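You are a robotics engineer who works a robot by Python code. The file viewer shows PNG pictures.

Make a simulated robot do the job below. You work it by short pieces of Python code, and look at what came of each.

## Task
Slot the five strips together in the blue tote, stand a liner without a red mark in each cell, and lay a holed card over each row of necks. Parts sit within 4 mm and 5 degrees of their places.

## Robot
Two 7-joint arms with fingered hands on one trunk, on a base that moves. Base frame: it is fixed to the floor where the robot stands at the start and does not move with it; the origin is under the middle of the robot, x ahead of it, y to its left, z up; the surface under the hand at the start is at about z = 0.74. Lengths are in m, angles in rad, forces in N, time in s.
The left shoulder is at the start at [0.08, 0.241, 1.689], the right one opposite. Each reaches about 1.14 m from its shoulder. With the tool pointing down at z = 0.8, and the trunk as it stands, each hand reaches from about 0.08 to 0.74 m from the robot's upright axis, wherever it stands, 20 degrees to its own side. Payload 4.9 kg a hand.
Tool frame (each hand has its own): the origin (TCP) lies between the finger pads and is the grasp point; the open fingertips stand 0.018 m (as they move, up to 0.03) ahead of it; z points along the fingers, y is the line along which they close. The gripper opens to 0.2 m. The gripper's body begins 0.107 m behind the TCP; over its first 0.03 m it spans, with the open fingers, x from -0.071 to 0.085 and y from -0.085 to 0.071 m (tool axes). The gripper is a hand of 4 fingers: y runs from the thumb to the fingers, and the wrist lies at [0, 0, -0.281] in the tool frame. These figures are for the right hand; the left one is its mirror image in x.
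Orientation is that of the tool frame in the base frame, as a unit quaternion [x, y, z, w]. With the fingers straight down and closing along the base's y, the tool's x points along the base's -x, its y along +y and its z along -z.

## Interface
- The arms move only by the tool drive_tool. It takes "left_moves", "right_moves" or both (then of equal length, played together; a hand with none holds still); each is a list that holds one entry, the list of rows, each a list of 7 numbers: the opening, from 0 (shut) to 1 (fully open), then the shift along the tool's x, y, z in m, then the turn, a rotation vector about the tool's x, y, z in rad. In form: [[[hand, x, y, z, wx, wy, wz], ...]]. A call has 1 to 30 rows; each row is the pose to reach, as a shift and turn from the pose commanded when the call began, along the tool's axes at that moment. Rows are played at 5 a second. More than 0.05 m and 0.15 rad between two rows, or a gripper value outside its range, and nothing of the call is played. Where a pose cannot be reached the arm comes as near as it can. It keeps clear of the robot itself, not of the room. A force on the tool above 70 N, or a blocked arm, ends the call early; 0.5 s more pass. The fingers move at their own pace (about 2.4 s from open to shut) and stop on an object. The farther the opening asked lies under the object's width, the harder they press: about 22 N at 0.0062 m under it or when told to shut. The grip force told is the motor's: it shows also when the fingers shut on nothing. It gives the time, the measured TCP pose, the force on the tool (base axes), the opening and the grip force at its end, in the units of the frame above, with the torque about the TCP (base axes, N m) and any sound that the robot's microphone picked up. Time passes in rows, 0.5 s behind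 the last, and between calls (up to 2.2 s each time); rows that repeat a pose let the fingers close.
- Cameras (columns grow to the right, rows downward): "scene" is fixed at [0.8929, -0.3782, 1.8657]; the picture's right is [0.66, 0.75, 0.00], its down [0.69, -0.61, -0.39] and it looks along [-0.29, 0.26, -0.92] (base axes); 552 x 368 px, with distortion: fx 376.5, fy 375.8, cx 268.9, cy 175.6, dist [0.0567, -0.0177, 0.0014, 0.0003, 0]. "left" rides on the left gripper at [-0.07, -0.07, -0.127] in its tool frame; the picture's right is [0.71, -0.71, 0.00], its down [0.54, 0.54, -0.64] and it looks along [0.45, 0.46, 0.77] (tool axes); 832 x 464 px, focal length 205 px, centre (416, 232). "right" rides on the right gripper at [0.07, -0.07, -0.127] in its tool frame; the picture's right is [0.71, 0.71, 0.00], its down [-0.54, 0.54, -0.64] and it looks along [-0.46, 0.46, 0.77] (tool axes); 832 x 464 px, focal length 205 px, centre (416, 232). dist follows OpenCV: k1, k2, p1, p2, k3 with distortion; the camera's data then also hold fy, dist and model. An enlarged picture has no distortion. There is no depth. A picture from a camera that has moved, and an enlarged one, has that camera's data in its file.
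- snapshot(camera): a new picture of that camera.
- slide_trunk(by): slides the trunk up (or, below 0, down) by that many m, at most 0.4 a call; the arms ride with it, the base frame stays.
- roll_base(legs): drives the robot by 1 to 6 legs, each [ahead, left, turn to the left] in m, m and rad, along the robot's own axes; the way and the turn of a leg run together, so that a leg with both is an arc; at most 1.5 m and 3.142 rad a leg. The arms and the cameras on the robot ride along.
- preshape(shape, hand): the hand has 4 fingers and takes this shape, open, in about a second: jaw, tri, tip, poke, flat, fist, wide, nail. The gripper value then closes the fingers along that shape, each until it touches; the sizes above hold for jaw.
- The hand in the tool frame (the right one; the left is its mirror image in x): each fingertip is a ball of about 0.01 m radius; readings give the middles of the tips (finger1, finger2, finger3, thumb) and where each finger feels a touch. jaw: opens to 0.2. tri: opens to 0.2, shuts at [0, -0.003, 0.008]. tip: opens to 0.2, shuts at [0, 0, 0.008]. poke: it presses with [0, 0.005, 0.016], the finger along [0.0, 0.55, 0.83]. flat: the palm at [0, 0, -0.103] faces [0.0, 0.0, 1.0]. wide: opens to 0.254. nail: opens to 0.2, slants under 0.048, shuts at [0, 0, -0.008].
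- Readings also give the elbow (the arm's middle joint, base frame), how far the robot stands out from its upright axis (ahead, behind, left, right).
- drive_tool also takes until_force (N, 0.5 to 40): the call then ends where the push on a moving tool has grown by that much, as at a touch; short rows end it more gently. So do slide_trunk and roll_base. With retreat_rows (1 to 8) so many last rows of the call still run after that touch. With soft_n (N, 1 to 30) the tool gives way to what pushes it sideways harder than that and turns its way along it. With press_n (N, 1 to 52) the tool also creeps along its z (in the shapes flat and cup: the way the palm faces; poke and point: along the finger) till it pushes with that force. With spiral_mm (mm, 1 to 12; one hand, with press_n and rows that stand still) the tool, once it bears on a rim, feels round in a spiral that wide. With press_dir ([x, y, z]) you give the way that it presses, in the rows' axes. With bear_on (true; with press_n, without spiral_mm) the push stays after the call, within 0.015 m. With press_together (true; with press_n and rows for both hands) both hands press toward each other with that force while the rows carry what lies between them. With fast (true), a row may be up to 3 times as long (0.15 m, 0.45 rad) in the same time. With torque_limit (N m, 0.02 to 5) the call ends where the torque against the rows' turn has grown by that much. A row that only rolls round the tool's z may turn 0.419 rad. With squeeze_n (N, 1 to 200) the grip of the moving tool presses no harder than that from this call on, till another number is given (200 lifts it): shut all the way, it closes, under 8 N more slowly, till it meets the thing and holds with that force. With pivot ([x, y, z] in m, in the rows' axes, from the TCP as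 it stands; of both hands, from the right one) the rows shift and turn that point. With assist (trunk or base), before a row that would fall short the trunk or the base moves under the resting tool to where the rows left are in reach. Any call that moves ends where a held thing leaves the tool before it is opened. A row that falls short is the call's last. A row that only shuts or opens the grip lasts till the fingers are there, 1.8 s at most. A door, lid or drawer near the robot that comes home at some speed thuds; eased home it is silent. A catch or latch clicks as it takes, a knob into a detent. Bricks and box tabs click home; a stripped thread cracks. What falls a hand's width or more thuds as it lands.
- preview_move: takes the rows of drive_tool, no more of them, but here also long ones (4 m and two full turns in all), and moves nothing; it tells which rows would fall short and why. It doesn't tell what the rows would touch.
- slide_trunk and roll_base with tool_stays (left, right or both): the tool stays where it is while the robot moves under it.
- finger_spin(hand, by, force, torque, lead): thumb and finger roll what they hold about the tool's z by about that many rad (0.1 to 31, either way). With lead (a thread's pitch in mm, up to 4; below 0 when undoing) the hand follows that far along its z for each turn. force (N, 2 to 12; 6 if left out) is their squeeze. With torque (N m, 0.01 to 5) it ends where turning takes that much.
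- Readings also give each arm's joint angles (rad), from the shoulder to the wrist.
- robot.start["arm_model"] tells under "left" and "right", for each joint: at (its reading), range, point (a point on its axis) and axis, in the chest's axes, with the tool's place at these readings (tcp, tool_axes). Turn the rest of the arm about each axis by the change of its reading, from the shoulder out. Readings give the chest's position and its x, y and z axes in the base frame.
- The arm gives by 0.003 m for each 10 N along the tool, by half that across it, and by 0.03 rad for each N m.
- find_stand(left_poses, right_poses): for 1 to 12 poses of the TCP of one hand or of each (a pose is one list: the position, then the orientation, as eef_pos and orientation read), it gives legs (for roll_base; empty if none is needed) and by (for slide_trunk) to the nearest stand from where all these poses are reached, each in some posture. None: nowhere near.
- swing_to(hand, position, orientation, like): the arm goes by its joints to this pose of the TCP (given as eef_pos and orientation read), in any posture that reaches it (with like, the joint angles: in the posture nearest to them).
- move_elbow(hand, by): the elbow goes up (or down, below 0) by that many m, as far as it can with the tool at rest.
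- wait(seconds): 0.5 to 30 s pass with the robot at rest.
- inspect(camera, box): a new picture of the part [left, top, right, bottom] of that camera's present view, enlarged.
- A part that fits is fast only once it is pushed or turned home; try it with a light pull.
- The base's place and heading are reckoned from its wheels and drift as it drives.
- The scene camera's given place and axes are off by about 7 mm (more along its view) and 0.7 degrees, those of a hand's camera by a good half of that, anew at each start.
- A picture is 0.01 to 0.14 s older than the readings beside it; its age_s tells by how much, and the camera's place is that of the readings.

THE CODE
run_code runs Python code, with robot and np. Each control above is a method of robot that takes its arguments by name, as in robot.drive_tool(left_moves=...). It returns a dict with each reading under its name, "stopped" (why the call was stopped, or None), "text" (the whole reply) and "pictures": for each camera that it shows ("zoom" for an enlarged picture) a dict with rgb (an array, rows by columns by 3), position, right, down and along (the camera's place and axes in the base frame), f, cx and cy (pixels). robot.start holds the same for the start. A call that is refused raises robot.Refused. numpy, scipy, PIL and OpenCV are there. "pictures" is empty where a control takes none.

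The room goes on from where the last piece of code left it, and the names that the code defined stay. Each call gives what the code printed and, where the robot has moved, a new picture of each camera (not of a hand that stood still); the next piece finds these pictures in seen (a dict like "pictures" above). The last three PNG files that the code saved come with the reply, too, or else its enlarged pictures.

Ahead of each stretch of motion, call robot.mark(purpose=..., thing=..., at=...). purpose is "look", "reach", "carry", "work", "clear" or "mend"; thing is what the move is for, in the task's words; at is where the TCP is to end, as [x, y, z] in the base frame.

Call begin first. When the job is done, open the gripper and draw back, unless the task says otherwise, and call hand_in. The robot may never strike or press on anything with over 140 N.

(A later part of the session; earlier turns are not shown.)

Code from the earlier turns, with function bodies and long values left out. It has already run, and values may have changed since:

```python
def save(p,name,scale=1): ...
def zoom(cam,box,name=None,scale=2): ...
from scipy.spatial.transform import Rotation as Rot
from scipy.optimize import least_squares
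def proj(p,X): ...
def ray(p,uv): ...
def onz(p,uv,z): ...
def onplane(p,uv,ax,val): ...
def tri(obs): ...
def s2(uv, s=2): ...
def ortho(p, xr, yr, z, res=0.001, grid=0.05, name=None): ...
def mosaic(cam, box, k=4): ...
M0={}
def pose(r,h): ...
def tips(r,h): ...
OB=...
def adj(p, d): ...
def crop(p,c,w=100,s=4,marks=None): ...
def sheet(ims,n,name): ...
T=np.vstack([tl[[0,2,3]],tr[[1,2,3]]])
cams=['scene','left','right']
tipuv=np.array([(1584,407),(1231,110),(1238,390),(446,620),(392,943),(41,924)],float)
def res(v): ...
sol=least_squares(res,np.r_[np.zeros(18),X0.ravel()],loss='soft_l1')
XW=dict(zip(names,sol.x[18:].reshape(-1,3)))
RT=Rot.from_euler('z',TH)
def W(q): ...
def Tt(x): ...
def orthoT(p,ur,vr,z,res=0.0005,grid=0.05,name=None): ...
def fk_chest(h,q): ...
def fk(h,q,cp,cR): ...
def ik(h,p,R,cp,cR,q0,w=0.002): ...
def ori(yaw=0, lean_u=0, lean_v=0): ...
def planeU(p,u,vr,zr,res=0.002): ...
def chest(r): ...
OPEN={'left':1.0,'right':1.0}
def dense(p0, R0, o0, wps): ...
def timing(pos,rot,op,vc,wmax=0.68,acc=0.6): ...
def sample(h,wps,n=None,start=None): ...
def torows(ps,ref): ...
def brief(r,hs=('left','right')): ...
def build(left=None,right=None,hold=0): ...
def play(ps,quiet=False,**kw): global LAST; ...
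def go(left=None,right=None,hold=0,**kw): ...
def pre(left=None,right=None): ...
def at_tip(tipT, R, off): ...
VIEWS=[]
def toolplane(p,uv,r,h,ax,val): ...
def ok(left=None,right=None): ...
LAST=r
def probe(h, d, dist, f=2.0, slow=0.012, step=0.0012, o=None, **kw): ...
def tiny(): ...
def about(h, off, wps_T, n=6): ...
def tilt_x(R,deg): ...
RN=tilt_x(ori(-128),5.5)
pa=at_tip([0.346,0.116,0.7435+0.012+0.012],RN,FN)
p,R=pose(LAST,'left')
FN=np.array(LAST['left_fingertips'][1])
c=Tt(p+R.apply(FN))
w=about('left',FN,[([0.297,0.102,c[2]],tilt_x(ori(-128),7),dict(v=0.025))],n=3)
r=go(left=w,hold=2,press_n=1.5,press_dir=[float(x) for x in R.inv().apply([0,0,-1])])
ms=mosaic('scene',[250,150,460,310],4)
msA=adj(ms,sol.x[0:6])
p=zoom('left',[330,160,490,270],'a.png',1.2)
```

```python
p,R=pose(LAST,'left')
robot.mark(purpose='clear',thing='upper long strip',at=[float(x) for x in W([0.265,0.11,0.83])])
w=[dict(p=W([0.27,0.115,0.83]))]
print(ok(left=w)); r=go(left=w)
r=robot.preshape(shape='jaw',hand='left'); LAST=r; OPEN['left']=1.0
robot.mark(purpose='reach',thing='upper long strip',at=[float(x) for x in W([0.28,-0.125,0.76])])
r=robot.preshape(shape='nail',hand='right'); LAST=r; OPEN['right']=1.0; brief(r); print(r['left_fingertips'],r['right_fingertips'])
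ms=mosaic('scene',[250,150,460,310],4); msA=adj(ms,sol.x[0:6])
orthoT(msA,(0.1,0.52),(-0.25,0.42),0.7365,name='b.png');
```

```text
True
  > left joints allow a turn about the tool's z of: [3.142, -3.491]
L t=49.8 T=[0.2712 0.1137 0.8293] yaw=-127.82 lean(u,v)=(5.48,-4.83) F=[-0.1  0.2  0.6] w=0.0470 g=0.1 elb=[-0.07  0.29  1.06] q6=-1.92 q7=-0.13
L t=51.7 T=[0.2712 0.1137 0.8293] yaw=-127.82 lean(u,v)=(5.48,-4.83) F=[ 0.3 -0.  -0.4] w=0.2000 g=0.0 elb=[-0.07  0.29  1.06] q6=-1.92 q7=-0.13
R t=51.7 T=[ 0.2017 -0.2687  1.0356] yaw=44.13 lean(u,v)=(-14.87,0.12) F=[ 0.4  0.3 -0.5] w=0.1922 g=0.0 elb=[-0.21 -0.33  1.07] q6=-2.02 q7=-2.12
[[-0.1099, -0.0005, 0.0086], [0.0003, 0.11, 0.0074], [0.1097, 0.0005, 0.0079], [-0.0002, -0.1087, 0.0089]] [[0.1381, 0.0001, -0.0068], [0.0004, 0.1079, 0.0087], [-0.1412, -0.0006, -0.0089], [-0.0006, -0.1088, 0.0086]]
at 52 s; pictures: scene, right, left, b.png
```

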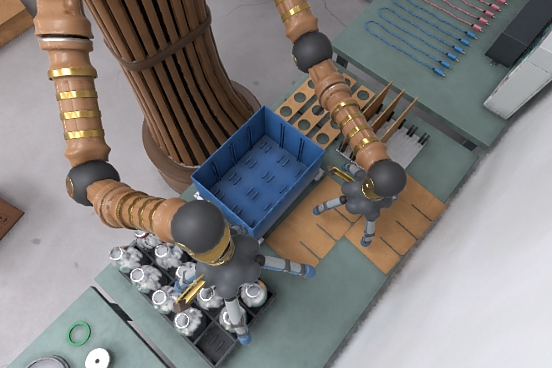

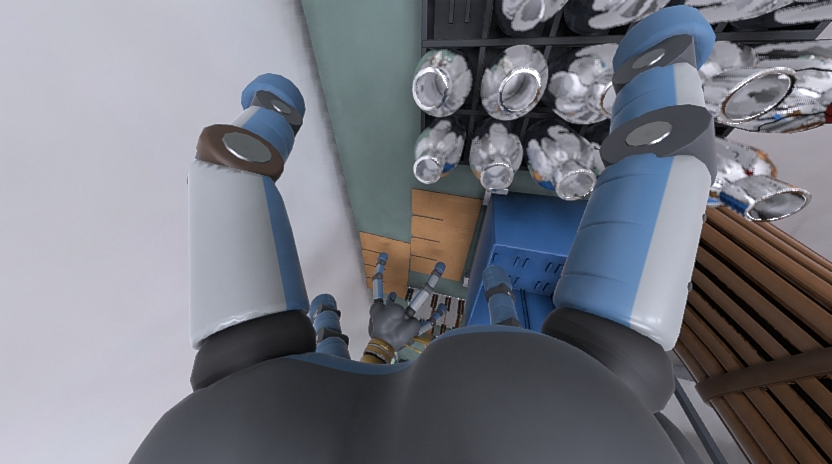

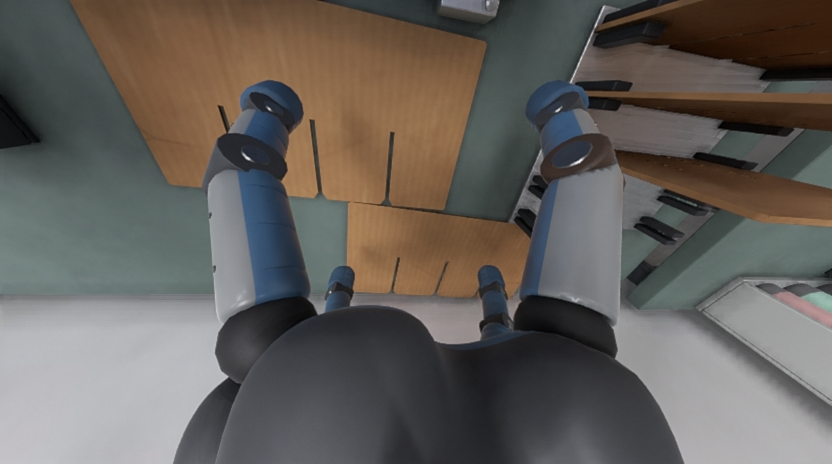

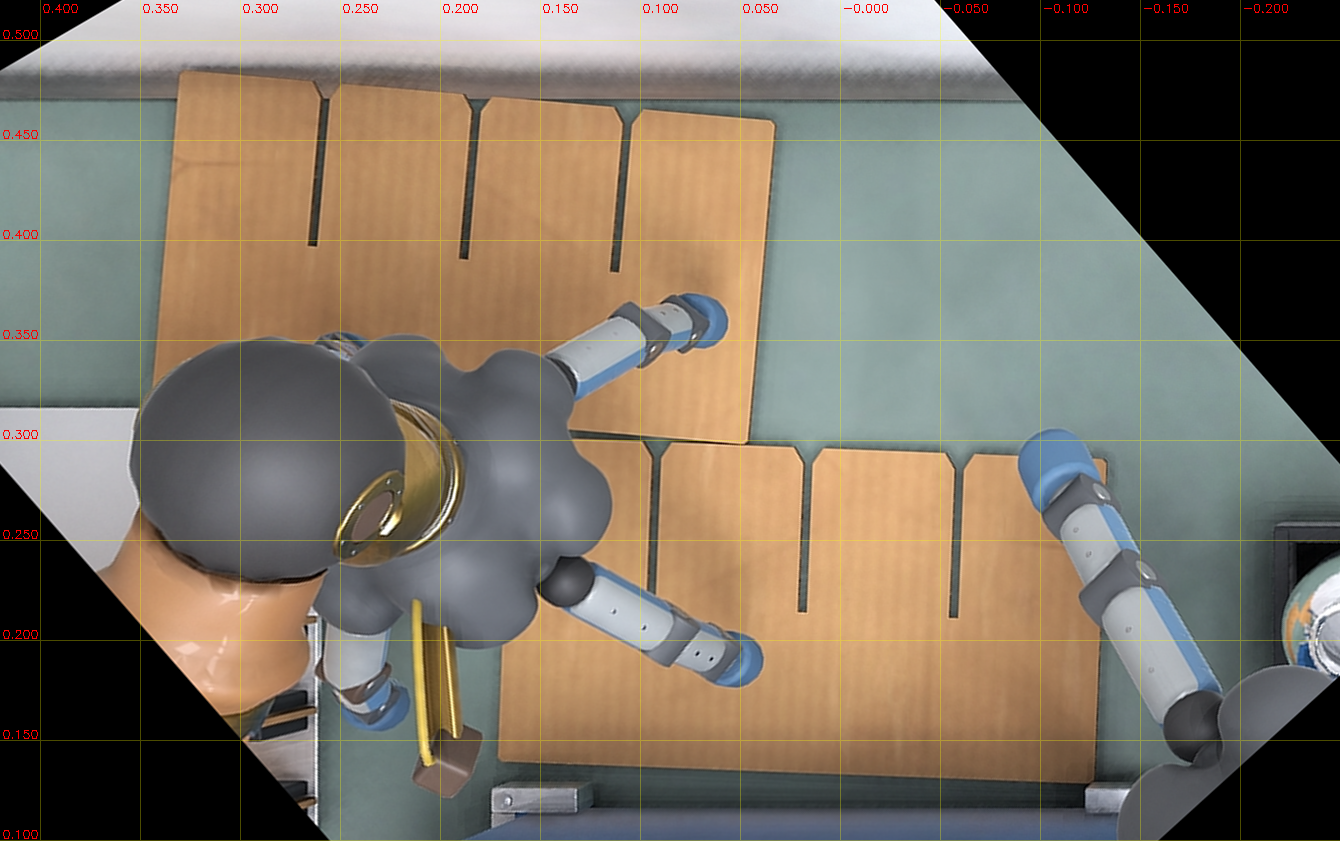

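```python
VW={'scene':('scene',M0['scene']),'left':('left',M0['left']),'right':('right',M0['right']),'L1':('left',VIEWS[0][1]),'R1':('right',VIEWS[1][1])}
def add(view,**pts):
    for n,uv in pts.items(): OB.setdefault(n,{})[view]=uv
add('L1',upFR=(297,177),upS3=(500,148),upS2=(601,278),upS1=(689,391),upFL=(658,575),upNL=(892,375),loS1=(714,573),loNL=(885,575),plFR=(812,455),plNR=(1270,103),s1R=(1436,206),s2R=(1254,324),s3R=(1105,420),s1L=(1517,678),s2L=(1377,729),s3L=(1255,775))
add('left',s1L=(557,924),s2L=(483,885),s3L=(402,842))
add('R1',brFR=(473,566),upFR=(119,669),upS3=(199,741),upS2=(201,803),upS1=(204,861),loS1=(165,920),plFR=(230,916),rimFL=(412,972),n00=(950,486),n10=(783,476),n20=(632,471),n30=(487,465),n40=(353,457),n01=(1051,298),n11=(861,298),n21=(688,296),n31=(524,293),n41=(373,291),n02=(1183,59),n12=(959,65),n22=(755,73),n32=(563,82),h03=(587,1031),h02=(568,1074),h01=(549,1113),h13=(514,1018),h12=(499,1062))
add('scene',n30=(699,1140),n40=(815,1249),n31=(585,1267),n41=(704,1378),n02=(141,1065),n12=(245,1172),n22=(353,1282),n32=(466,1396))
CAL={c:np.zeros(6) for c in cams}
def adjc(p,d):  # error in the camera's own axes
    B=np.stack([p['right'],p['down'],p['along']],1); return adj(p,np.r_[B@d[:3],B@d[3:]])
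def cal(cam,p): return adjc(p,CAL[cam])
ZFIX={'upFL':0.7463,'upS1':0.7463,'upS2':0.7463,'upS3':0.7463,'upNL':0.7463,'loFL':0.7435,'loNL':0.7435,'loS1':0.7435}
def bundle(show=True):
    global XW,VE
    names=[n for n in OB if len(OB[n])>1]; vs=[v for v in VW if VW[v][0]!='scene']
    X0=np.array([tri([(cal(*VW[c]),uv) for c,uv in OB[n].items()])[0] for n in names])
    idx={v:[i for i,n in enumerate(names) if v in OB[n]] for v in VW}
    obs={v:np.array([OB[names[i]][v] for i in idx[v]],float).reshape(-1,2) for v in VW}
    k=18+6*len(vs)
    def cam_(v,x):
        c=cams.index(VW[v][0]); d=x[6*c:6*c+6].copy()
        if v in vs: j=vs.index(v); d=d+x[18+6*j:24+6*j]
        return adjc(VW[v][1],d)
    def res(x):
        X=x[k:].reshape(-1,3); r=[((proj(cam_(v,x),X[idx[v]])-obs[v])/1.5).ravel() for v in VW if len(idx[v])]
        r+=[x[0:3]/0.005,x[3:6]/0.008,x[6:9]/0.003,x[9:12]/0.006,x[12:15]/0.003,x[15:18]/0.006]
        e=x[18:k].reshape(-1,6); r+=[(e[:,:3]/0.0004).ravel(),(e[:,3:]/0.001).ravel()]
        r+=[((proj(cam_('scene',x),T)-tipuv)/8).ravel()]
        for g in ('br','rim','h','n','s'):
            z=np.array([x_[2] for n,x_ in zip(names,X) if n.startswith(g)]); r+=[(z-z.mean())/0.0007]
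        r+=[np.array([(X[names.index(n)][2]-z)/0.001 for n,z in ZFIX.items()])]
        return np.concatenate(r)
    s=least_squares(res,np.r_[np.concatenate([CAL[c] for c in cams]),np.zeros(k-18),X0.ravel()],loss='soft_l1')
    for i,c in enumerate(cams): CAL[c]=s.x[6*i:6*i+6]
    XW=dict(zip(names,s.x[k:].reshape(-1,3))); VE={v:cam_(v,s.x) for v in VW}
    print(s.x[:k].reshape(-1,6), np.sqrt(np.mean(s.fun**2)))
    for n in names:
        e=max(np.abs(proj(VE[c],XW[n])[0]-uv).max() for c,uv in OB[n].items())
        if show or e>4: print(n,Tt(XW[n]),'%.1f'%e,end=' | ')
    print()
bundle()
```

```text
[[-0.0033  0.0009 -0.002  -0.0046  0.005   0.001 ]
 [ 0.0003  0.0039 -0.0093  0.0014  0.0033  0.0032]
 [-0.0019  0.0066  0.0043  0.0066 -0.0035  0.0016]
 [ 0.     -0.     -0.0001  0.0002  0.0002 -0.0004]
 [-0.0001  0.     -0.0005 -0.0003  0.0001  0.0004]
 [-0.      0.0001  0.0001 -0.0001 -0.0002  0.0005]
 [ 0.0001  0.      0.0008  0.0004 -0.0002 -0.0004]] 3.076240224001734
brFL [0.1248 0.1583 0.7629] 1.2 | brNL [-0.1211  0.1573  0.7628] 1.3 | brNR [-0.1199 -0.1625  0.7626] 2.8 | brFR [ 0.1244 -0.1615  0.7627] 1.6 | rimFL [0.1149 0.147  0.9166] 3.1 | rimNR [-0.1089 -0.1529  0.916 ] 2.5 | rimFR [ 0.1147 -0.1521  0.9164] 0.7 | h00 [-0.1001  0.4722  0.7756] 1.4 | h01 [-0.0994  0.3985  0.7757] 30.6 | h02 [-0.099   0.3247  0.7758] 34.2 | h03 [-0.0987  0.2512  0.7758] 38.3 | h10 [-0.0219  0.4722  0.7757] 0.3 | h11 [-0.022   0.3976  0.7756] 1.7 | h12 [-0.0211  0.3246  0.7757] 35.6 | h13 [-0.0205  0.2516  0.7757] 38.2 | h20 [0.0571 0.4718 0.7757] 0.3 | h23 [0.0571 0.2506 0.7755] 3.2 | loFL [0.4795 0.3567 0.7434] 0.3 | loNL [0.3191 0.3558 0.7433] 3.5 | loS1 [0.3993 0.2831 0.7433] 1.2 | upNL [0.266  0.2499 0.7464] 3.4 | upFL [0.4268 0.2595 0.7465] 0.8 | upFR [ 0.4413 -0.0363  0.7463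] 1.1 | upS3 [0.3572 0.0313 0.7464] 0.9 | upS2 [0.3539 0.1064 0.7462] 0.6 | upS1 [0.3505 0.183  0.7456] 3.4 | s1R [0.1222 0.2569 0.9065] 1.5 | s2R [0.1672 0.2573 0.9063] 2.1 | s3R [0.2119 0.2576 0.9065] 2.7 | plNR [0.1077 0.2593 0.7449] 2.0 | plFR [0.3169 0.258  0.7463] 1.3 | n00 [-0.0925 -0.2636  0.9333] 1.9 | n10 [-0.015  -0.2635  0.9328] 3.4 | n20 [ 0.0623 -0.2639  0.9331] 1.3 | n01 [-0.0927 -0.3418  0.9331] 1.8 | n11 [-0.0153 -0.3414  0.933 ] 0.7 | n21 [ 0.0623 -0.3414  0.9332] 1.7 | tabNL [-0.156   0.5344  0.758 ] 0.8 | s1L [0.1224 0.4792 0.9063] 0.7 | s2L [0.1672 0.4787 0.9063] 0.4 | s3L [0.2125 0.4786 0.9064] 0.4 | n30 [ 0.1407 -0.2634  0.9331] 0.9 | n40 [ 0.2178 -0.2642  0.9332] 1.3 | n31 [ 0.1404 -0.3423  0.9331] 0.8 | n41 [ 0.2174 -0.3418  0.9331] 0.7 | n02 [-0.0932 -0.4189  0.9331] 2.5 | n12 [-0.0149 -0.4194  0.9331] 1.4 | n22 [ 0.0627 -0.4194  0.9331] 0.2 | n32 [ 0.141  -0.4187  0.9332] 3.6 |
at 52 s; pictures: none, as the robot has not moved
```

```python
for n in ('h03','h02','h01','h13','h12'): OB[n].pop('R1')
add('R1',h02=(587,1031),h01=(568,1074),h00=(549,1113),h12=(514,1018),h11=(499,1062))
CAL={c:np.zeros(6) for c in cams}
bundle()
```

```text
[[-0.001  -0.0028 -0.0012 -0.0091  0.0022 -0.0007]
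 [ 0.0002  0.0031 -0.0072  0.004   0.0031  0.0042]
 [-0.0024  0.0031  0.0041  0.003  -0.0032  0.0043]
 [ 0.      0.0001  0.      0.0001 -0.0001  0.0004]
 [ 0.0001  0.0002 -0.0001 -0.0003  0.0004  0.    ]
 [-0.     -0.     -0.0001 -0.      0.0002 -0.0003]
 [-0.0001 -0.0001  0.0001  0.0004 -0.0005  0.0001]] 0.5259664412778621
brFL [0.1246 0.1577 0.761 ] 0.4 | brNL [-0.1211  0.1577  0.7611] 0.4 | brNR [-0.1206 -0.1634  0.7609] 1.0 | brFR [ 0.1244 -0.1621  0.7609] 1.7 | rimFL [0.1147 0.147  0.9147] 2.3 | rimNR [-0.1097 -0.1535  0.9141] 1.6 | rimFR [ 0.1145 -0.1526  0.9145] 0.5 | h00 [-0.1078  0.4814  0.7566] 0.6 | h01 [-0.1083  0.4056  0.7566] 0.5 | h02 [-0.1083  0.3299  0.7566] 0.8 | h03 [-0.1087  0.2543  0.7566] 0.3 | h10 [-0.0282  0.4818  0.7566] 0.5 | h11 [-0.0284  0.4058  0.7566] 0.7 | h12 [-0.0283  0.33    0.7566] 0.8 | h13 [-0.0286  0.2546  0.7565] 0.7 | h20 [0.0525 0.4815 0.7566] 0.4 | h23 [0.0524 0.2545 0.7566] 1.3 | loFL [0.4784 0.3547 0.7435] 0.1 | loNL [0.3188 0.354  0.7433] 2.2 | loS1 [0.3986 0.2816 0.7434] 1.1 | upNL [0.2659 0.2487 0.7462] 2.2 | upFL [0.426  0.2581 0.7465] 0.8 | upFR [ 0.4411 -0.0369  0.7455] 1.1 | upS3 [0.3569 0.0305 0.7463] 1.1 | upS2 [0.3535 0.1054 0.7462] 1.0 | upS1 [0.35   0.182  0.7458] 3.5 | s1R [0.1221 0.257  0.9035] 1.1 | s2R [0.1673 0.2575 0.9034] 4.0 | s3R [0.212  0.2577 0.9036] 2.0 | plNR [0.1071 0.2595 0.74  ] 2.1 | plFR [0.3165 0.2566 0.7463] 0.6 | n00 [-0.0933 -0.2643  0.9302] 0.9 | n10 [-0.0154 -0.2643  0.9298] 2.5 | n20 [ 0.0622 -0.2646  0.9302] 0.9 | n01 [-0.0936 -0.3428  0.9299] 0.6 | n11 [-0.0158 -0.3424  0.9298] 0.4 | n21 [ 0.062  -0.3425  0.9301] 2.0 | tabNL [-0.1614  0.5399  0.7452] 0.4 | s1L [0.1227 0.4793 0.9035] 0.6 | s2L [0.1675 0.4787 0.9035] 0.2 | s3L [0.2129 0.4785 0.9036] 0.5 | n30 [ 0.1407 -0.2639  0.9301] 0.5 |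 n40 [ 0.218  -0.2646  0.9301] 0.6 | n31 [ 0.1404 -0.3431  0.93  ] 0.7 | n41 [ 0.2176 -0.3425  0.93  ] 1.5 | n02 [-0.0939 -0.4198  0.9301] 1.7 | n12 [-0.0153 -0.4205  0.93  ] 1.0 | n22 [ 0.0624 -0.4205  0.93  ] 0.3 | n32 [ 0.1409 -0.4198  0.9301] 3.2 |
at 52 s; pictures: none, as the robot has not moved
```

```python
from functools import lru_cache
@lru_cache(None)
def fchain(rt,zt):
    L=(0.062,0.039,0.023)
    def f(q):
        a=np.cumsum([q[0],q[1],0.44*q[1]]); pts=[np.array([0.055,-0.103])]
        for l,x in zip(L,a): pts.append(pts[-1]+l*np.array([-np.sin(x),np.cos(x)]))
        return np.array(pts),a
    s=least_squares(lambda q:f(q)[0][-1]-[rt,zt],[-0.4,0.8],bounds=([-1.5,0],[1.5,2]))
    return f(s.x)
for t_ in ((0.11,0.008),(0.09,0.008),(0.07,0.008),(0.05,0.008),(0.027,0.008),(0.016,0.008),(0.032,-0.008),(0.145,-0.012)):
    c_,a_=fchain(*t_); print(t_,np.round(c_[1:3],3).tolist(),np.degrees(a_).round())
SHAPE={'left':'jaw','right':'nail'}
def hand_spheres(h,o,shape=None):
    shape=shape or SHAPE[h]; a=round(0.01+0.1*o,3); out=[]; tag=[]
    for k,(dx,dy) in enumerate(((1,0),(0,1),(-1,0),(0,-1))):
        if shape=='nail': t_=(0.145,-0.012) if dx else (a,round(float(np.interp(a,[0.034,0.046],[-0.008,0.008])),3))
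        else: t_=(a,0.008)
        c_=fchain(*t_)[0]
        for i in range(3):
            for s in np.linspace(0,1,(5,4,3)[i])[:-1]:
                q=c_[i]+(c_[i+1]-c_[i])*s; out.append([q[0]*dx,q[0]*dy,q[1],0.0115]); tag.append('f%d'%k)
        out.append([c_[3][0]*dx,c_[3][0]*dy,c_[3][1],0.0103]); tag.append('tip%d'%k)
    for an in np.arange(0,360,30): out.append([0.05*np.cos(np.radians(an)),0.05*np.sin(np.radians(an)),-0.135,0.03]); tag.append('palm')
    out+=[[0,0,-0.135,0.032],[0,0,-0.18,0.05],[0,0,-0.23,0.05],[0,0,-0.281,0.062]]; tag+=['palm','wr','wr','wr']
    sx=-1 if h=='left' else 1
    out.append([0.075*sx,-0.077,-0.135,0.022]); tag.append('cam')
    return np.array(out),tag
BOX={'table':(-0.165,0.47,-0.55,0.545,0.5,0.7403),'wall':(0.485,0.6,-2,2,0,3),
'toteF':(0.112,0.119,-0.158,0.155,0.7,0.916),'toteN':(-0.116,-0.109,-0.158,0.155,0.7,0.916),'toteL':(-0.116,0.119,0.146,0.155,0.7,0.916),'toteR':(-0.116,0.119,-0.158,-0.15,0.7,0.916),
'brL':(0.09,0.131,0.12,0.168,0.7,0.76),'brR':(0.09,0.131,-0.168,-0.123,0.7,0.76),
'hold':(0.105,0.314,0.261,0.29,0.7,0.774),'hold2':(0.105,0.314,0.45,0.485,0.7,0.774),
's1':(0.118,0.125,0.257,0.485,0.7,0.904),'s2':(0.163,0.17,0.257,0.485,0.7,0.904),'s3':(0.208,0.215,0.257,0.485,0.7,0.904),
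'crate':(-0.14,0.262,-0.465,-0.217,0.7,0.795),'linerB':(-0.13,0.254,-0.456,-0.228,0.7,0.895),'linerN':(-0.114,0.238,-0.44,-0.244,0.7,0.932),
'tabL':(-0.17,0.47,0.575,1.5,0.5,0.79)}
def world_spheres(h,p,R,o):
    S,tag=hand_spheres(h,o); return Tt(p+R.apply(S[:,:3])),S[:,3],tag
def clear(ps,skip=(),lim=0.02,other=True):
    res={}; n=len(next(iter(ps.values())))
    for i in range(n):
        cur={}
        for h in ('left','right'):
            p,R,o=ps[h][i] if h in ps else (*pose(LAST,h),OPEN[h])
            cur[h]=world_spheres(h,p,R,o)
        for h in ps:
            C,rad,tag=cur[h]
            for k,b in BOX.items():
                if k in skip: continue
                lo=np.array(b[0::2]);hi=np.array(b[1::2]); d=np.linalg.norm(np.maximum(np.maximum(lo-C,C-hi),0),axis=1)-rad; j=d.argmin()
                if d[j]<res.get((h,k),(lim,))[0]: res[(h,k)]=(round(float(d[j]),4),tag[j],i)
        if other:
            (A,ra,ta),(B,rb,tb)=cur['left'],cur['right']; D=np.linalg.norm(A[:,None]-B[None],axis=2)-ra[:,None]-rb[None]; j=np.unravel_index(D.argmin(),D.shape)
            if D[j]<res.get('hands',(0.05,))[0]: res['hands']=(round(float(D[j]),4),ta[j[0]],tb[j[1]],i)
    print(n,'rows; near:',res)
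def check(left=None,right=None,**kw):
    clear(build(left,right),**kw); print('reach',ok(left,right))
RN=tilt_x(ori(-52),6.5); FN=np.array([0,0.032,-0.008])
print(RT.inv().apply(RN.apply([[0,0.032,0],[0.145,0,0],[0.075,-0.077,-0.135]])))
pa=at_tip([0.306,-0.102,0.7405+0.0106+0.012],RN,FN)
wr=[dict(p=W([0.26,-0.16,1.02]),R=ori(-10,-5),o=0.6,b=0.04),dict(p=pa+[0,0,0.19],R=RN,o=0.4,b=0.04),dict(p=pa,o=0.22)]
RG=ori(-225,0)
wl=[dict(p=W([0.25,0.125,0.90]),R=RG,o=0.5)]
check(wl,wr)
```

```text
(0.11, 0.008) [[0.085, -0.049], [0.101, -0.013]] [-29. -25. -23.]
(0.09, 0.008) [[0.092, -0.053], [0.095, -0.015]] [-37.  -3.  11.]
(0.07, 0.008) [[0.088, -0.051], [0.081, -0.012]] [-32.  10.  29.]
(0.05, 0.008) [[0.079, -0.046], [0.065, -0.009]] [-23.  21.  41.]
(0.027, 0.008) [[0.063, -0.042], [0.044, -0.008]] [-8. 30. 47.]
(0.016, 0.008) [[0.053, -0.041], [0.032, -0.008]] [ 2. 32. 46.]
(0.032, -0.008) [[0.079, -0.046], [0.053, -0.016]] [-23.  41.  69.]
(0.145, -0.012) [[0.099, -0.059], [0.126, -0.031]] [-45. -45. -45.]
[[ 0.0251  0.0196 -0.0036]
 [-0.0893  0.1143  0.    ]
 [-0.0944  0.0214  0.1428]]
19 rows; near: {'hands': (0.0383, 'f1', 'tip0', 14), ('right', 'table'): (0.0125, 'tip1', 18)}
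reach True
at 52 s; pictures: scene
```

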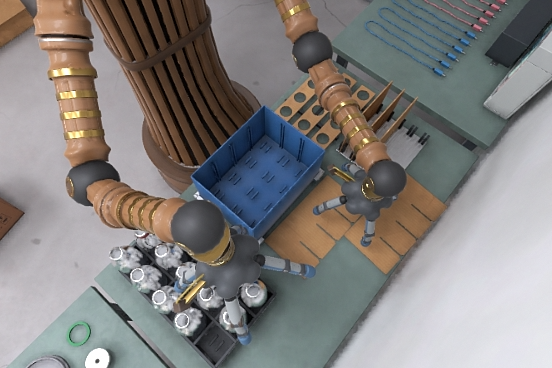

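```python
robot.mark(purpose='reach',thing='upper long strip',at=[float(x) for x in pa-[0,0,0.012]])
r=go(wl,wr); print(r['right_fingertips'],Tt(tips(r,'right')))
```

```text
> left joints allow a turn about the tool's z of: [1.571, -4.538]
  > right joints allow a turn about the tool's z of: [3.491, -2.618]
L t=56.9 T=[0.2493 0.1252 0.8991] yaw=134.52 lean(u,v)=(-0.05,0.15) F=[ 0.1 -0.4 -0.5] w=0.0999 g=0.1 elb=[-0.06  0.37  1.04] q6=-2.00 q7=-1.64
R t=56.9 T=[ 0.2787 -0.1219  0.7595] yaw=-51.95 lean(u,v)=(5.20,4.05) F=[ 0.3 -0.2 -0.4] w=0.0459 g=0.1 elb=[-0.1  -0.19  1.1 ] q6=-1.60 q7=-0.36
[[0.1461, 0.0001, -0.0129], [-0.0003, 0.0307, -0.0077], [-0.1464, 0.0002, -0.0132], [0.0001, -0.0319, -0.0083]] [[ 0.1899 -0.0059  0.7724]
 [ 0.3036 -0.1028  0.7636]
 [ 0.3703 -0.2361  0.7725]
 [ 0.2545 -0.1408  0.7714]]
at 57 s; pictures: scene, right, left
```

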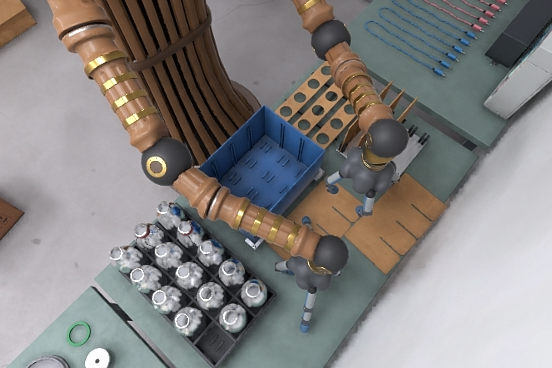

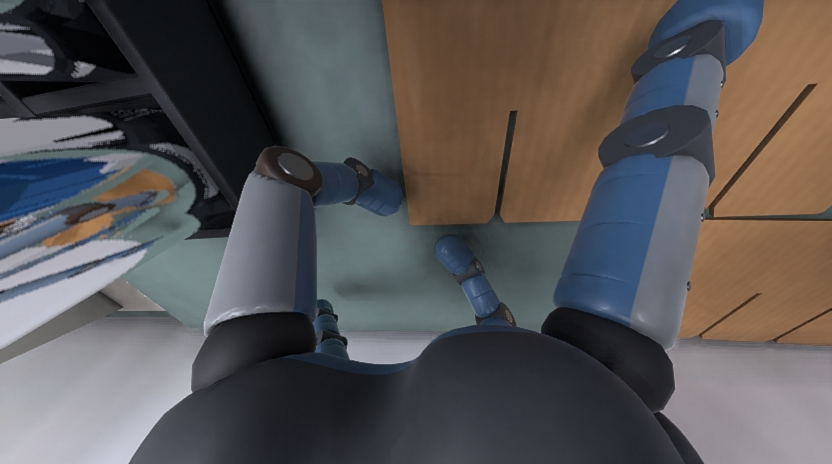

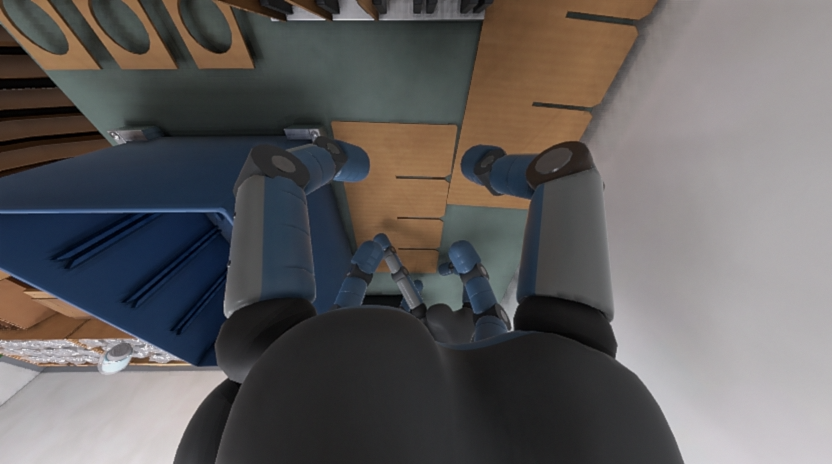

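```python
r=probe('right',RT.apply([0.12,0,-1]),0.017,f=1.8,slow=0.012)
print(r.get('right_touch'),r['right_fingertips'],Tt(tips(r,'right')))
p=zoom('right',[370,170,530,280],'a.png',1.2)
pc=cal('right',p)
```

```text
STOPPED: stopped in row 13 (right hand): the force on the tool changed by as much as was asked; the commanded pose now lies on the row's line, as far along as the tool got
  > right joints allow a turn about the tool's z of: [3.491, -2.618]
  > stopped in row 13 (right hand): the force on the tool changed by as much as was asked; the commanded pose now lies on the row's line, as far along as the tool got
R t=60.3 T=[ 0.2823 -0.122   0.7456] yaw=-51.95 lean(u,v)=(5.20,4.05) F=[1.  0.7 0.3] w=0.0460 g=0.1 elb=[-0.1  -0.18  1.1 ] q6=-1.56 q7=-0.38
[None, [-0.0006, 0.0333, 0.0022], None, None] [[0.1439, 0.0002, -0.0115], [0.0, 0.0319, -0.0083], [-0.1464, 0.0002, -0.0132], [0.0001, -0.0319, -0.0083]] [[ 0.1948 -0.0078  0.757 ]
 [ 0.308  -0.1019  0.7502]
 [ 0.3739 -0.2363  0.7586]
 [ 0.2581 -0.1409  0.7575]]
at 60 s; pictures: scene, right, a.png
```

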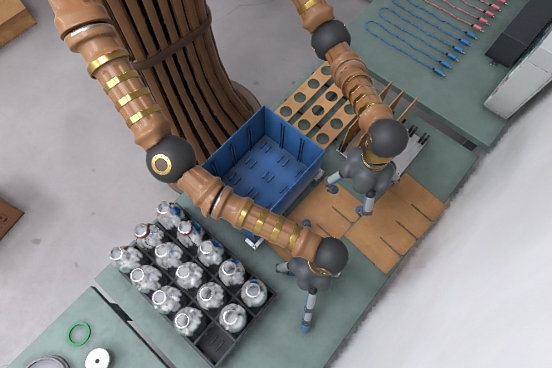

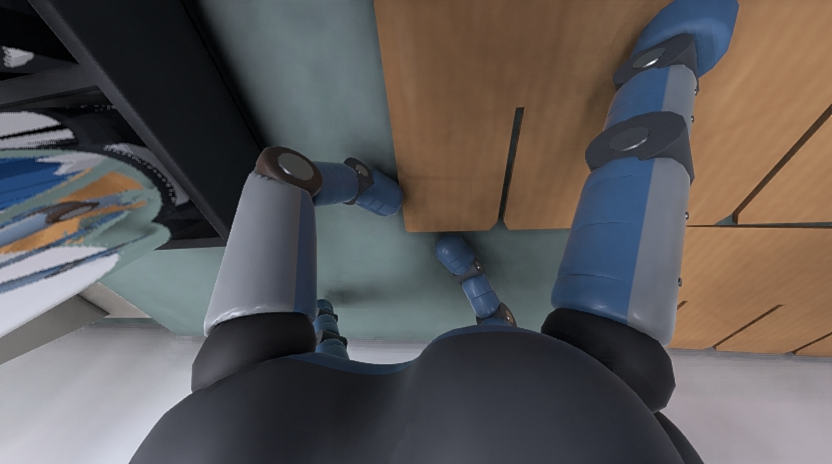

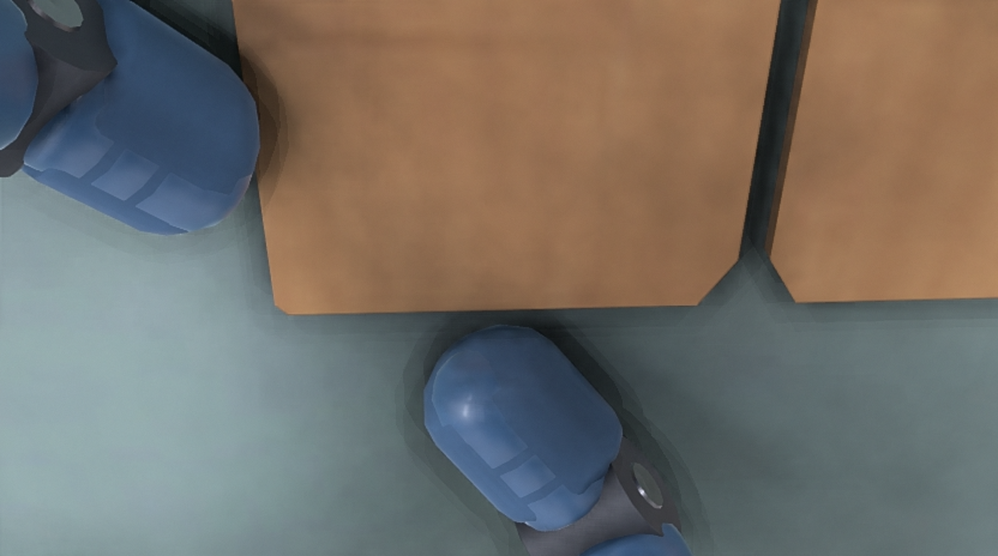

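```python
p,R=pose(LAST,'right')
robot.mark(purpose='work',thing='upper long strip',at=[float(x) for x in p+RT.apply([-0.017,-0.003,0])])
ps=[(p,R,OPEN['right'])]*2+[(p+RT.apply([-0.017,-0.003,0])*t,R,OPEN['right']) for t in np.linspace(0,1,8)[1:]]
ps+=[ps[-1]]*3
r=play({'right':ps},press_n=4,press_dir=[float(x) for x in R.inv().apply([0,0,-1])])
print([k for k in r if 'mean' in k], r.get('right_touch'),r['right_fingertips'],Tt(tips(r,'right')))
p=zoom('right',[370,170,530,280],'a.png',1.2)
p=zoom('left',[330,100,530,300],'b.png',1.2)
```

```text
> right joints allow a turn about the tool's z of: [3.491, -2.618]
R t=62.8 T=[ 0.2663 -0.1264  0.7447] yaw=-52.07 lean(u,v)=(4.89,3.96) F=[2.7 0.2 4.1] w=0.0473 g=0.1 elb=[-0.11 -0.2   1.08] q6=-1.60 q7=-0.34
['left_mean force', 'right_mean force'] [None, [0.001, 0.0324, 0.0007], None, None] [[0.1439, 0.0002, -0.0115], [0.0, 0.0319, -0.0083], [-0.1464, 0.0002, -0.0132], [0.0001, -0.0319, -0.0083]] [[ 0.1789 -0.012   0.7558]
 [ 0.292  -0.1063  0.7495]
 [ 0.3576 -0.2408  0.7581]
 [ 0.2419 -0.1452  0.7564]]
at 63 s; pictures: scene, right, a.png, b.png
```

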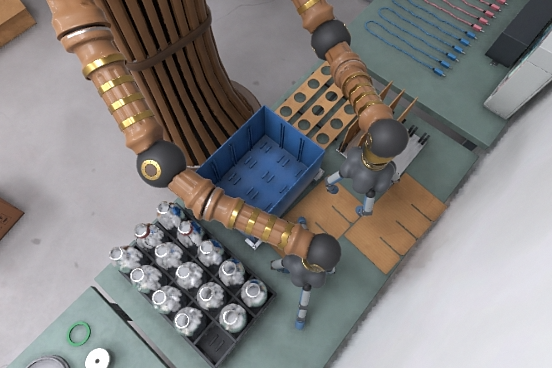

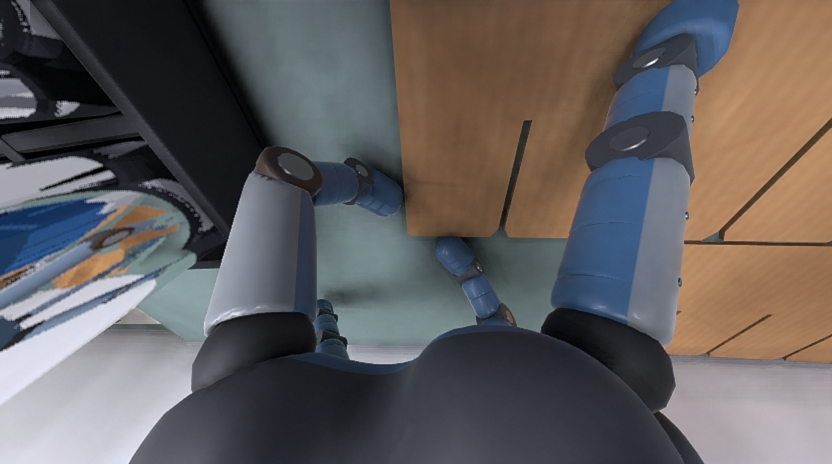

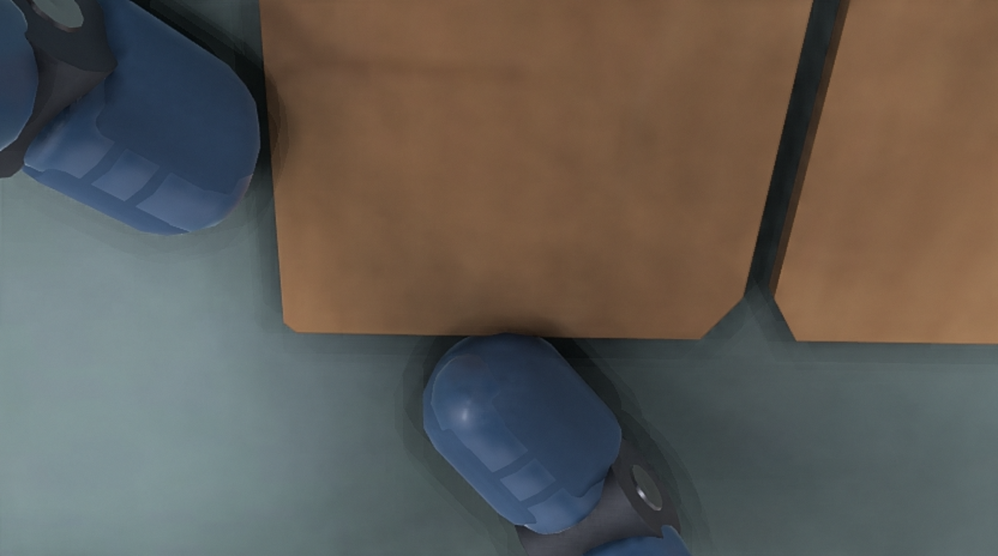

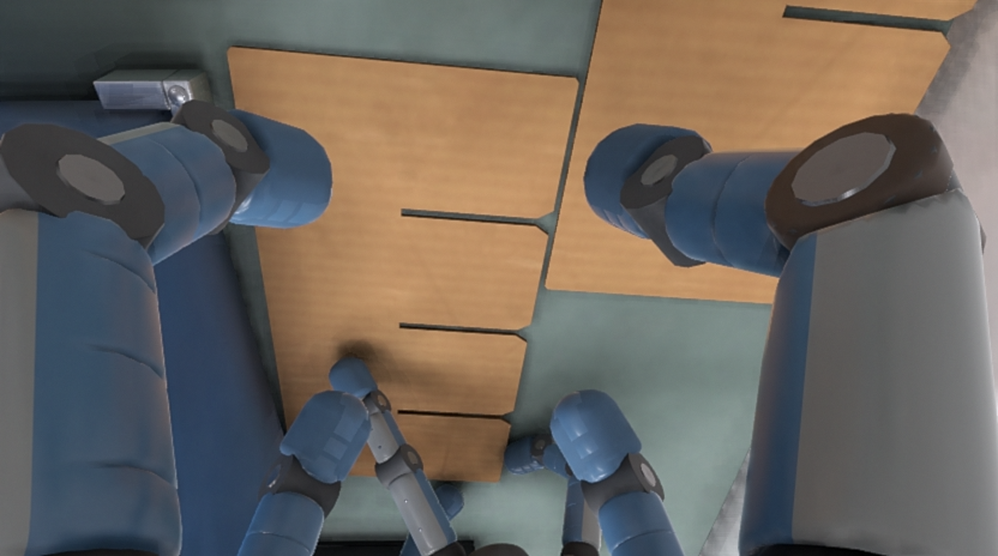

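```python
print(RT.inv().apply(LAST['right_mean force']))
pl=cal('left',p)
for n,uv in (('nearL',(228,46)),('farL',(580,78)),('farR',(501,481)),('slot1',(402,213)),('slot3',(399,411))): print(n,Tt(onz(pl,s2(uv,1.2),0.743)))
ms=mosaic('scene',[230,170,400,300],5); msA=cal('scene',ms)
orthoT(msA,(0.08,0.36),(-0.22,0.22),0.743,res=0.0004,name='b.png');
```

```text
[2.1298 0.1039 4.02  ]
nearL [0.1468 0.1744 0.743 ]
farL [0.3067 0.1602 0.743 ]
farR [ 0.2819 -0.1329  0.743 ]
slot1 [0.2192 0.0942 0.743 ]
slot3 [ 0.2066 -0.0544  0.743 ]
at 63 s; pictures: b.png
```

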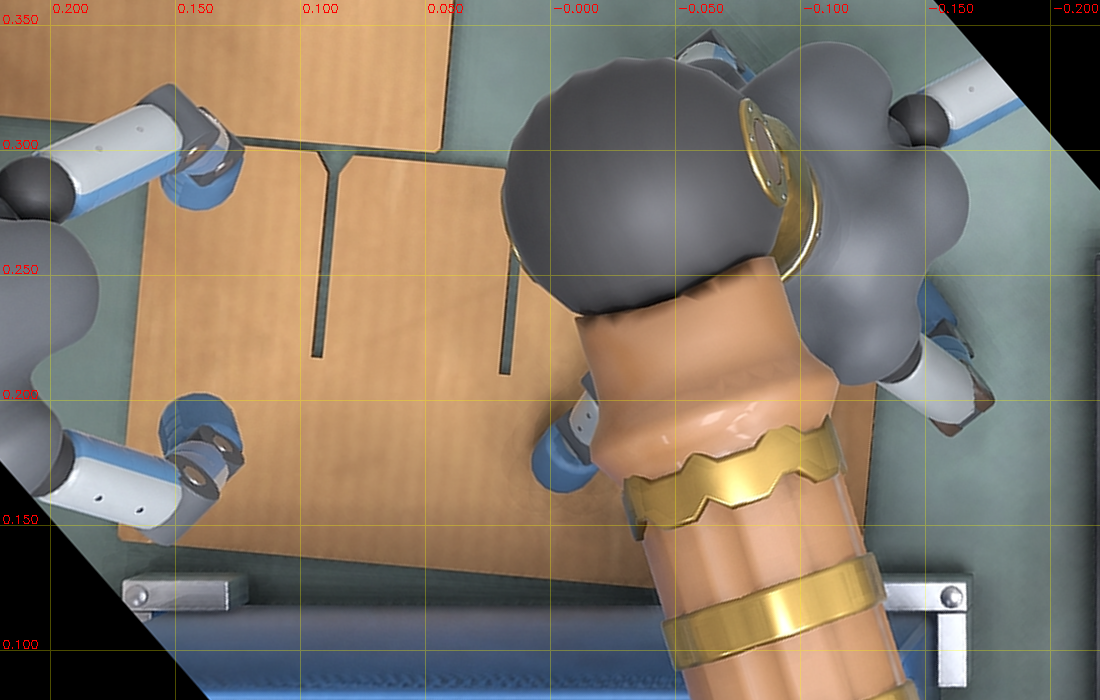

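```python
p,R=pose(LAST,'right')
ps=[(p+RT.apply([-0.007,0.004,0])*t,R,OPEN['right']) for t in np.linspace(0,1,5)[1:]]
ps+=[ps[-1]]*3
r=play({'right':ps},press_n=4,press_dir=[float(x) for x in R.inv().apply([0,0,-1])])
def st(h):
    r=LAST; print('mean',RT.inv().apply(r[h+'_mean force']) if h+'_mean force' in r else None,'touch',r.get(h+'_touch'),'\ntips',r[h+'_fingertips'],'\n',Tt(tips(r,h)).tolist().__repr__() if False else np.round(Tt(tips(r,h)),4).tolist())
st('right')
p=zoom('right',[370,170,530,280],'a.png',1.0)
p=zoom('left',[400,230,480,290],'b.png',1.0)
```

```text
> right joints allow a turn about the tool's z of: [3.491, -2.793]
R t=64.7 T=[ 0.2616 -0.1215  0.7462] yaw=-52.44 lean(u,v)=(4.65,3.96) F=[ 8.9 -0.6  3.2] w=0.0494 g=0.1 elb=[-0.12 -0.21  1.08] q6=-1.61 q7=-0.32
mean [ 8.2245 -1.1196  4.28  ] touch [None, [0.0041, 0.0294, 0.0024], None, None] 
tips [[0.1439, 0.0002, -0.0115], [-0.0002, 0.0354, -0.0072], [-0.1464, 0.0002, -0.0132], [0.0001, -0.0319, -0.0083]] 
 [[0.1749, -0.0066, 0.7569], [0.2902, -0.0998, 0.7496], [0.3522, -0.2365, 0.7601], [0.2371, -0.1402, 0.7578]]
at 65 s; pictures: scene, right, a.png, b.png
```

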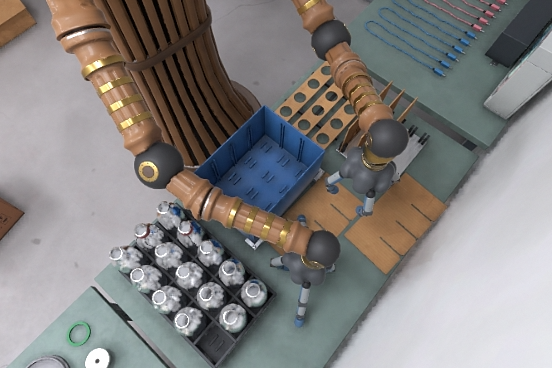

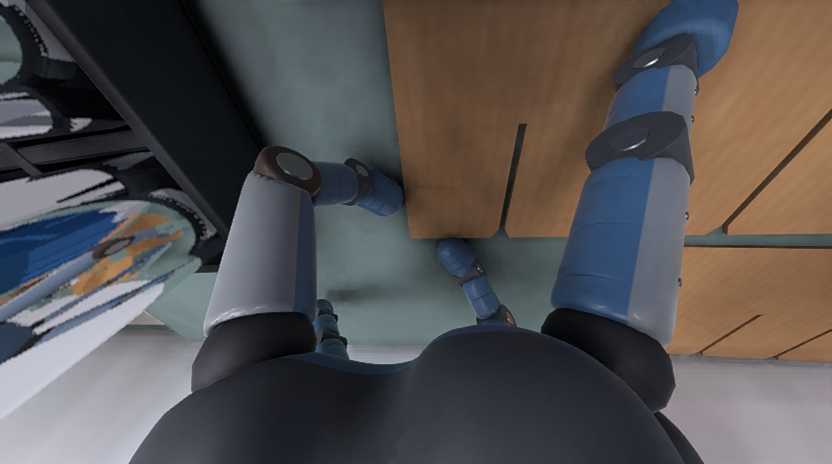

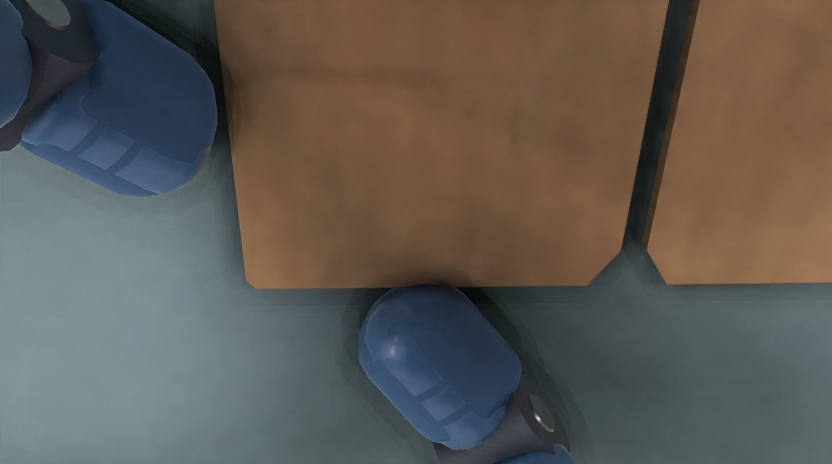

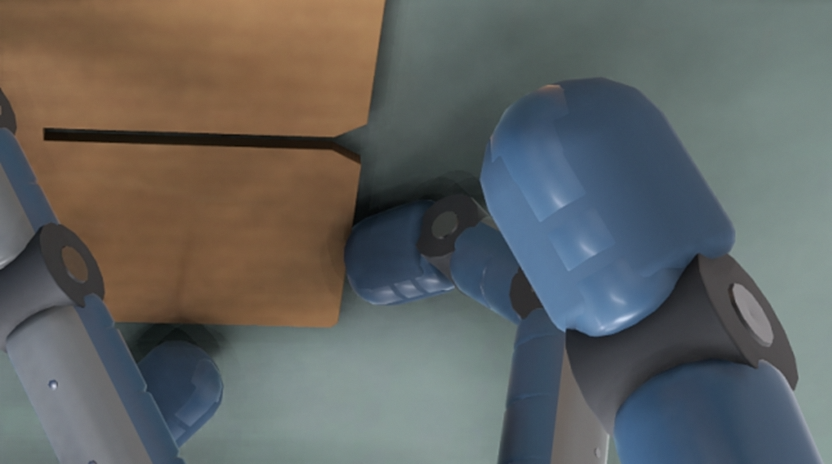

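```python
def arc(h,a0,a1,rad=0.161,step=3.5,ease=True,dr=0.0,dv=0.0):
    p,R=pose(LAST,h); n=max(2,int(np.ceil(abs(a1-a0)/step))); t=np.linspace(0,1,n+1)[1:]
    if ease: t=0.5*t+0.5*(0.5-0.5*np.cos(np.pi*t))
    e=lambda a,r_:np.array([r_*np.cos(np.radians(a)),0,r_*np.sin(np.radians(a))])
    return [(p+RT.apply(e(a0+(a1-a0)*x,rad+dr*x)-e(a0,rad)+[0,dv*x,0]),R,OPEN[h]) for x in t]
ps=arc('right',0,15,step=2.5,dr=0.0005); ps+=[ps[-1]]*2
robot.mark(purpose='work',thing='upper long strip',at=[float(x) for x in ps[-1][0]])
r=play({'right':ps}); st('right')
p=zoom('right',[370,170,530,280],'a.png',1.0)
```

```text
> right joints allow a turn about the tool's z of: [3.665, -2.793]
R t=66.5 T=[ 0.2586 -0.1207  0.7892] yaw=-52.70 lean(u,v)=(4.50,3.90) F=[15.5  0.8  4. ] w=0.0479 g=0.1 elb=[-0.12 -0.22  1.09] q6=-1.71 q7=-0.28
mean [15.3992  1.1793  4.16  ] touch [None, [0.0056, 0.0266, 0.0015], None, None] 
tips [[0.1439, 0.0002, -0.0115], [-0.0001, 0.0337, -0.0079], [-0.1464, 0.0002, -0.0132], [0.0001, -0.0319, -0.0083]] 
 [[0.1724, -0.0054, 0.7997], [0.286, -0.0999, 0.7936], [0.3486, -0.236, 0.8033], [0.234, -0.1393, 0.8008]]
at 67 s; pictures: scene, right, a.png
```

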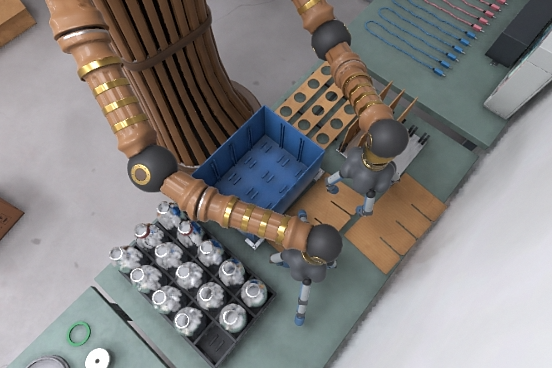

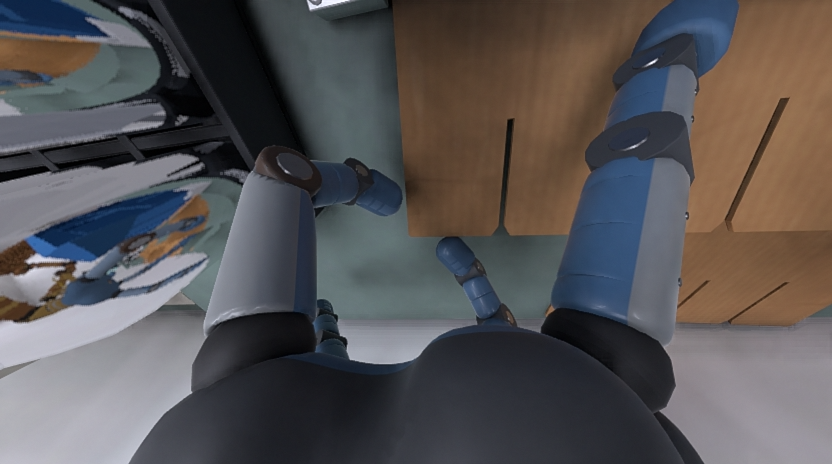

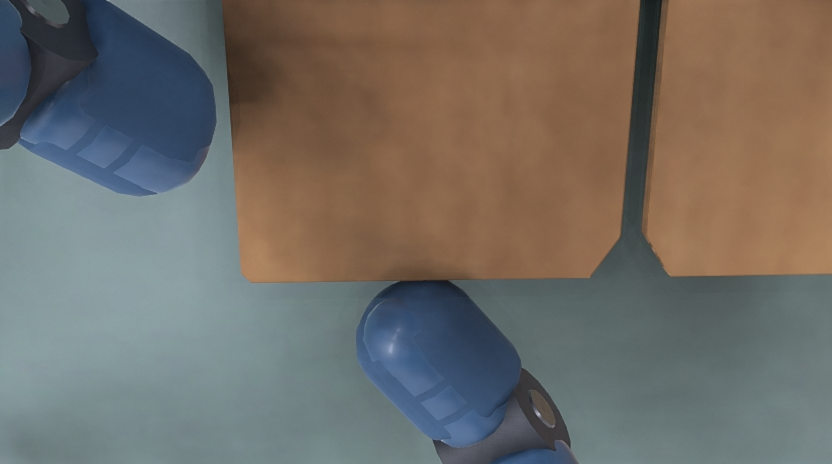

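```python
ps=arc('right',15.5,37,step=3.0,dr=0.0)
p,R=pose(LAST,'right')
# ease the push early
for i,(q,Rq,o) in enumerate(ps):
    f=min(1,(i+1)/3)*0.0016+0.001*(i+1)/len(ps); a=np.radians(15.5+21.5*(i+1)/len(ps))
    ps[i]=(q+RT.apply([f*np.cos(a),0,f*np.sin(a)]),Rq,o)
ps+=[ps[-1]]*2
clear({'right':ps})
robot.mark(purpose='work',thing='upper long strip',at=[float(x) for x in ps[-1][0]])
r=play({'right':ps}); st('right')
p=zoom('left',[300,80,560,330],'a.png',1.5); pl=cal('left',p)
```

```text
10 rows; near: {('right', 'toteF'): (0.0197, 'tip0', 7)}
  > right joints allow a turn about the tool's z of: [3.491, -2.793]
R t=69.0 T=[ 0.2315 -0.1223  0.8449] yaw=-52.42 lean(u,v)=(4.79,3.74) F=[8.7 1.1 6.4] w=0.0432 g=0.2 elb=[-0.14 -0.25  1.08] q6=-1.84 q7=-0.21
mean [9.1613 1.0299 7.16  ] touch [None, [0.0069, 0.0273, 0.0018], None, None] 
tips [[0.1439, 0.0002, -0.0115], [0.0007, 0.0328, -0.008], [-0.1464, 0.0002, -0.0132], [0.0001, -0.0319, -0.0083]] 
 [[0.1449, -0.0074, 0.8562], [0.2576, -0.1013, 0.8494], [0.322, -0.2373, 0.8581], [0.207, -0.141, 0.8565]]
at 69 s; pictures: scene, right, a.png
```

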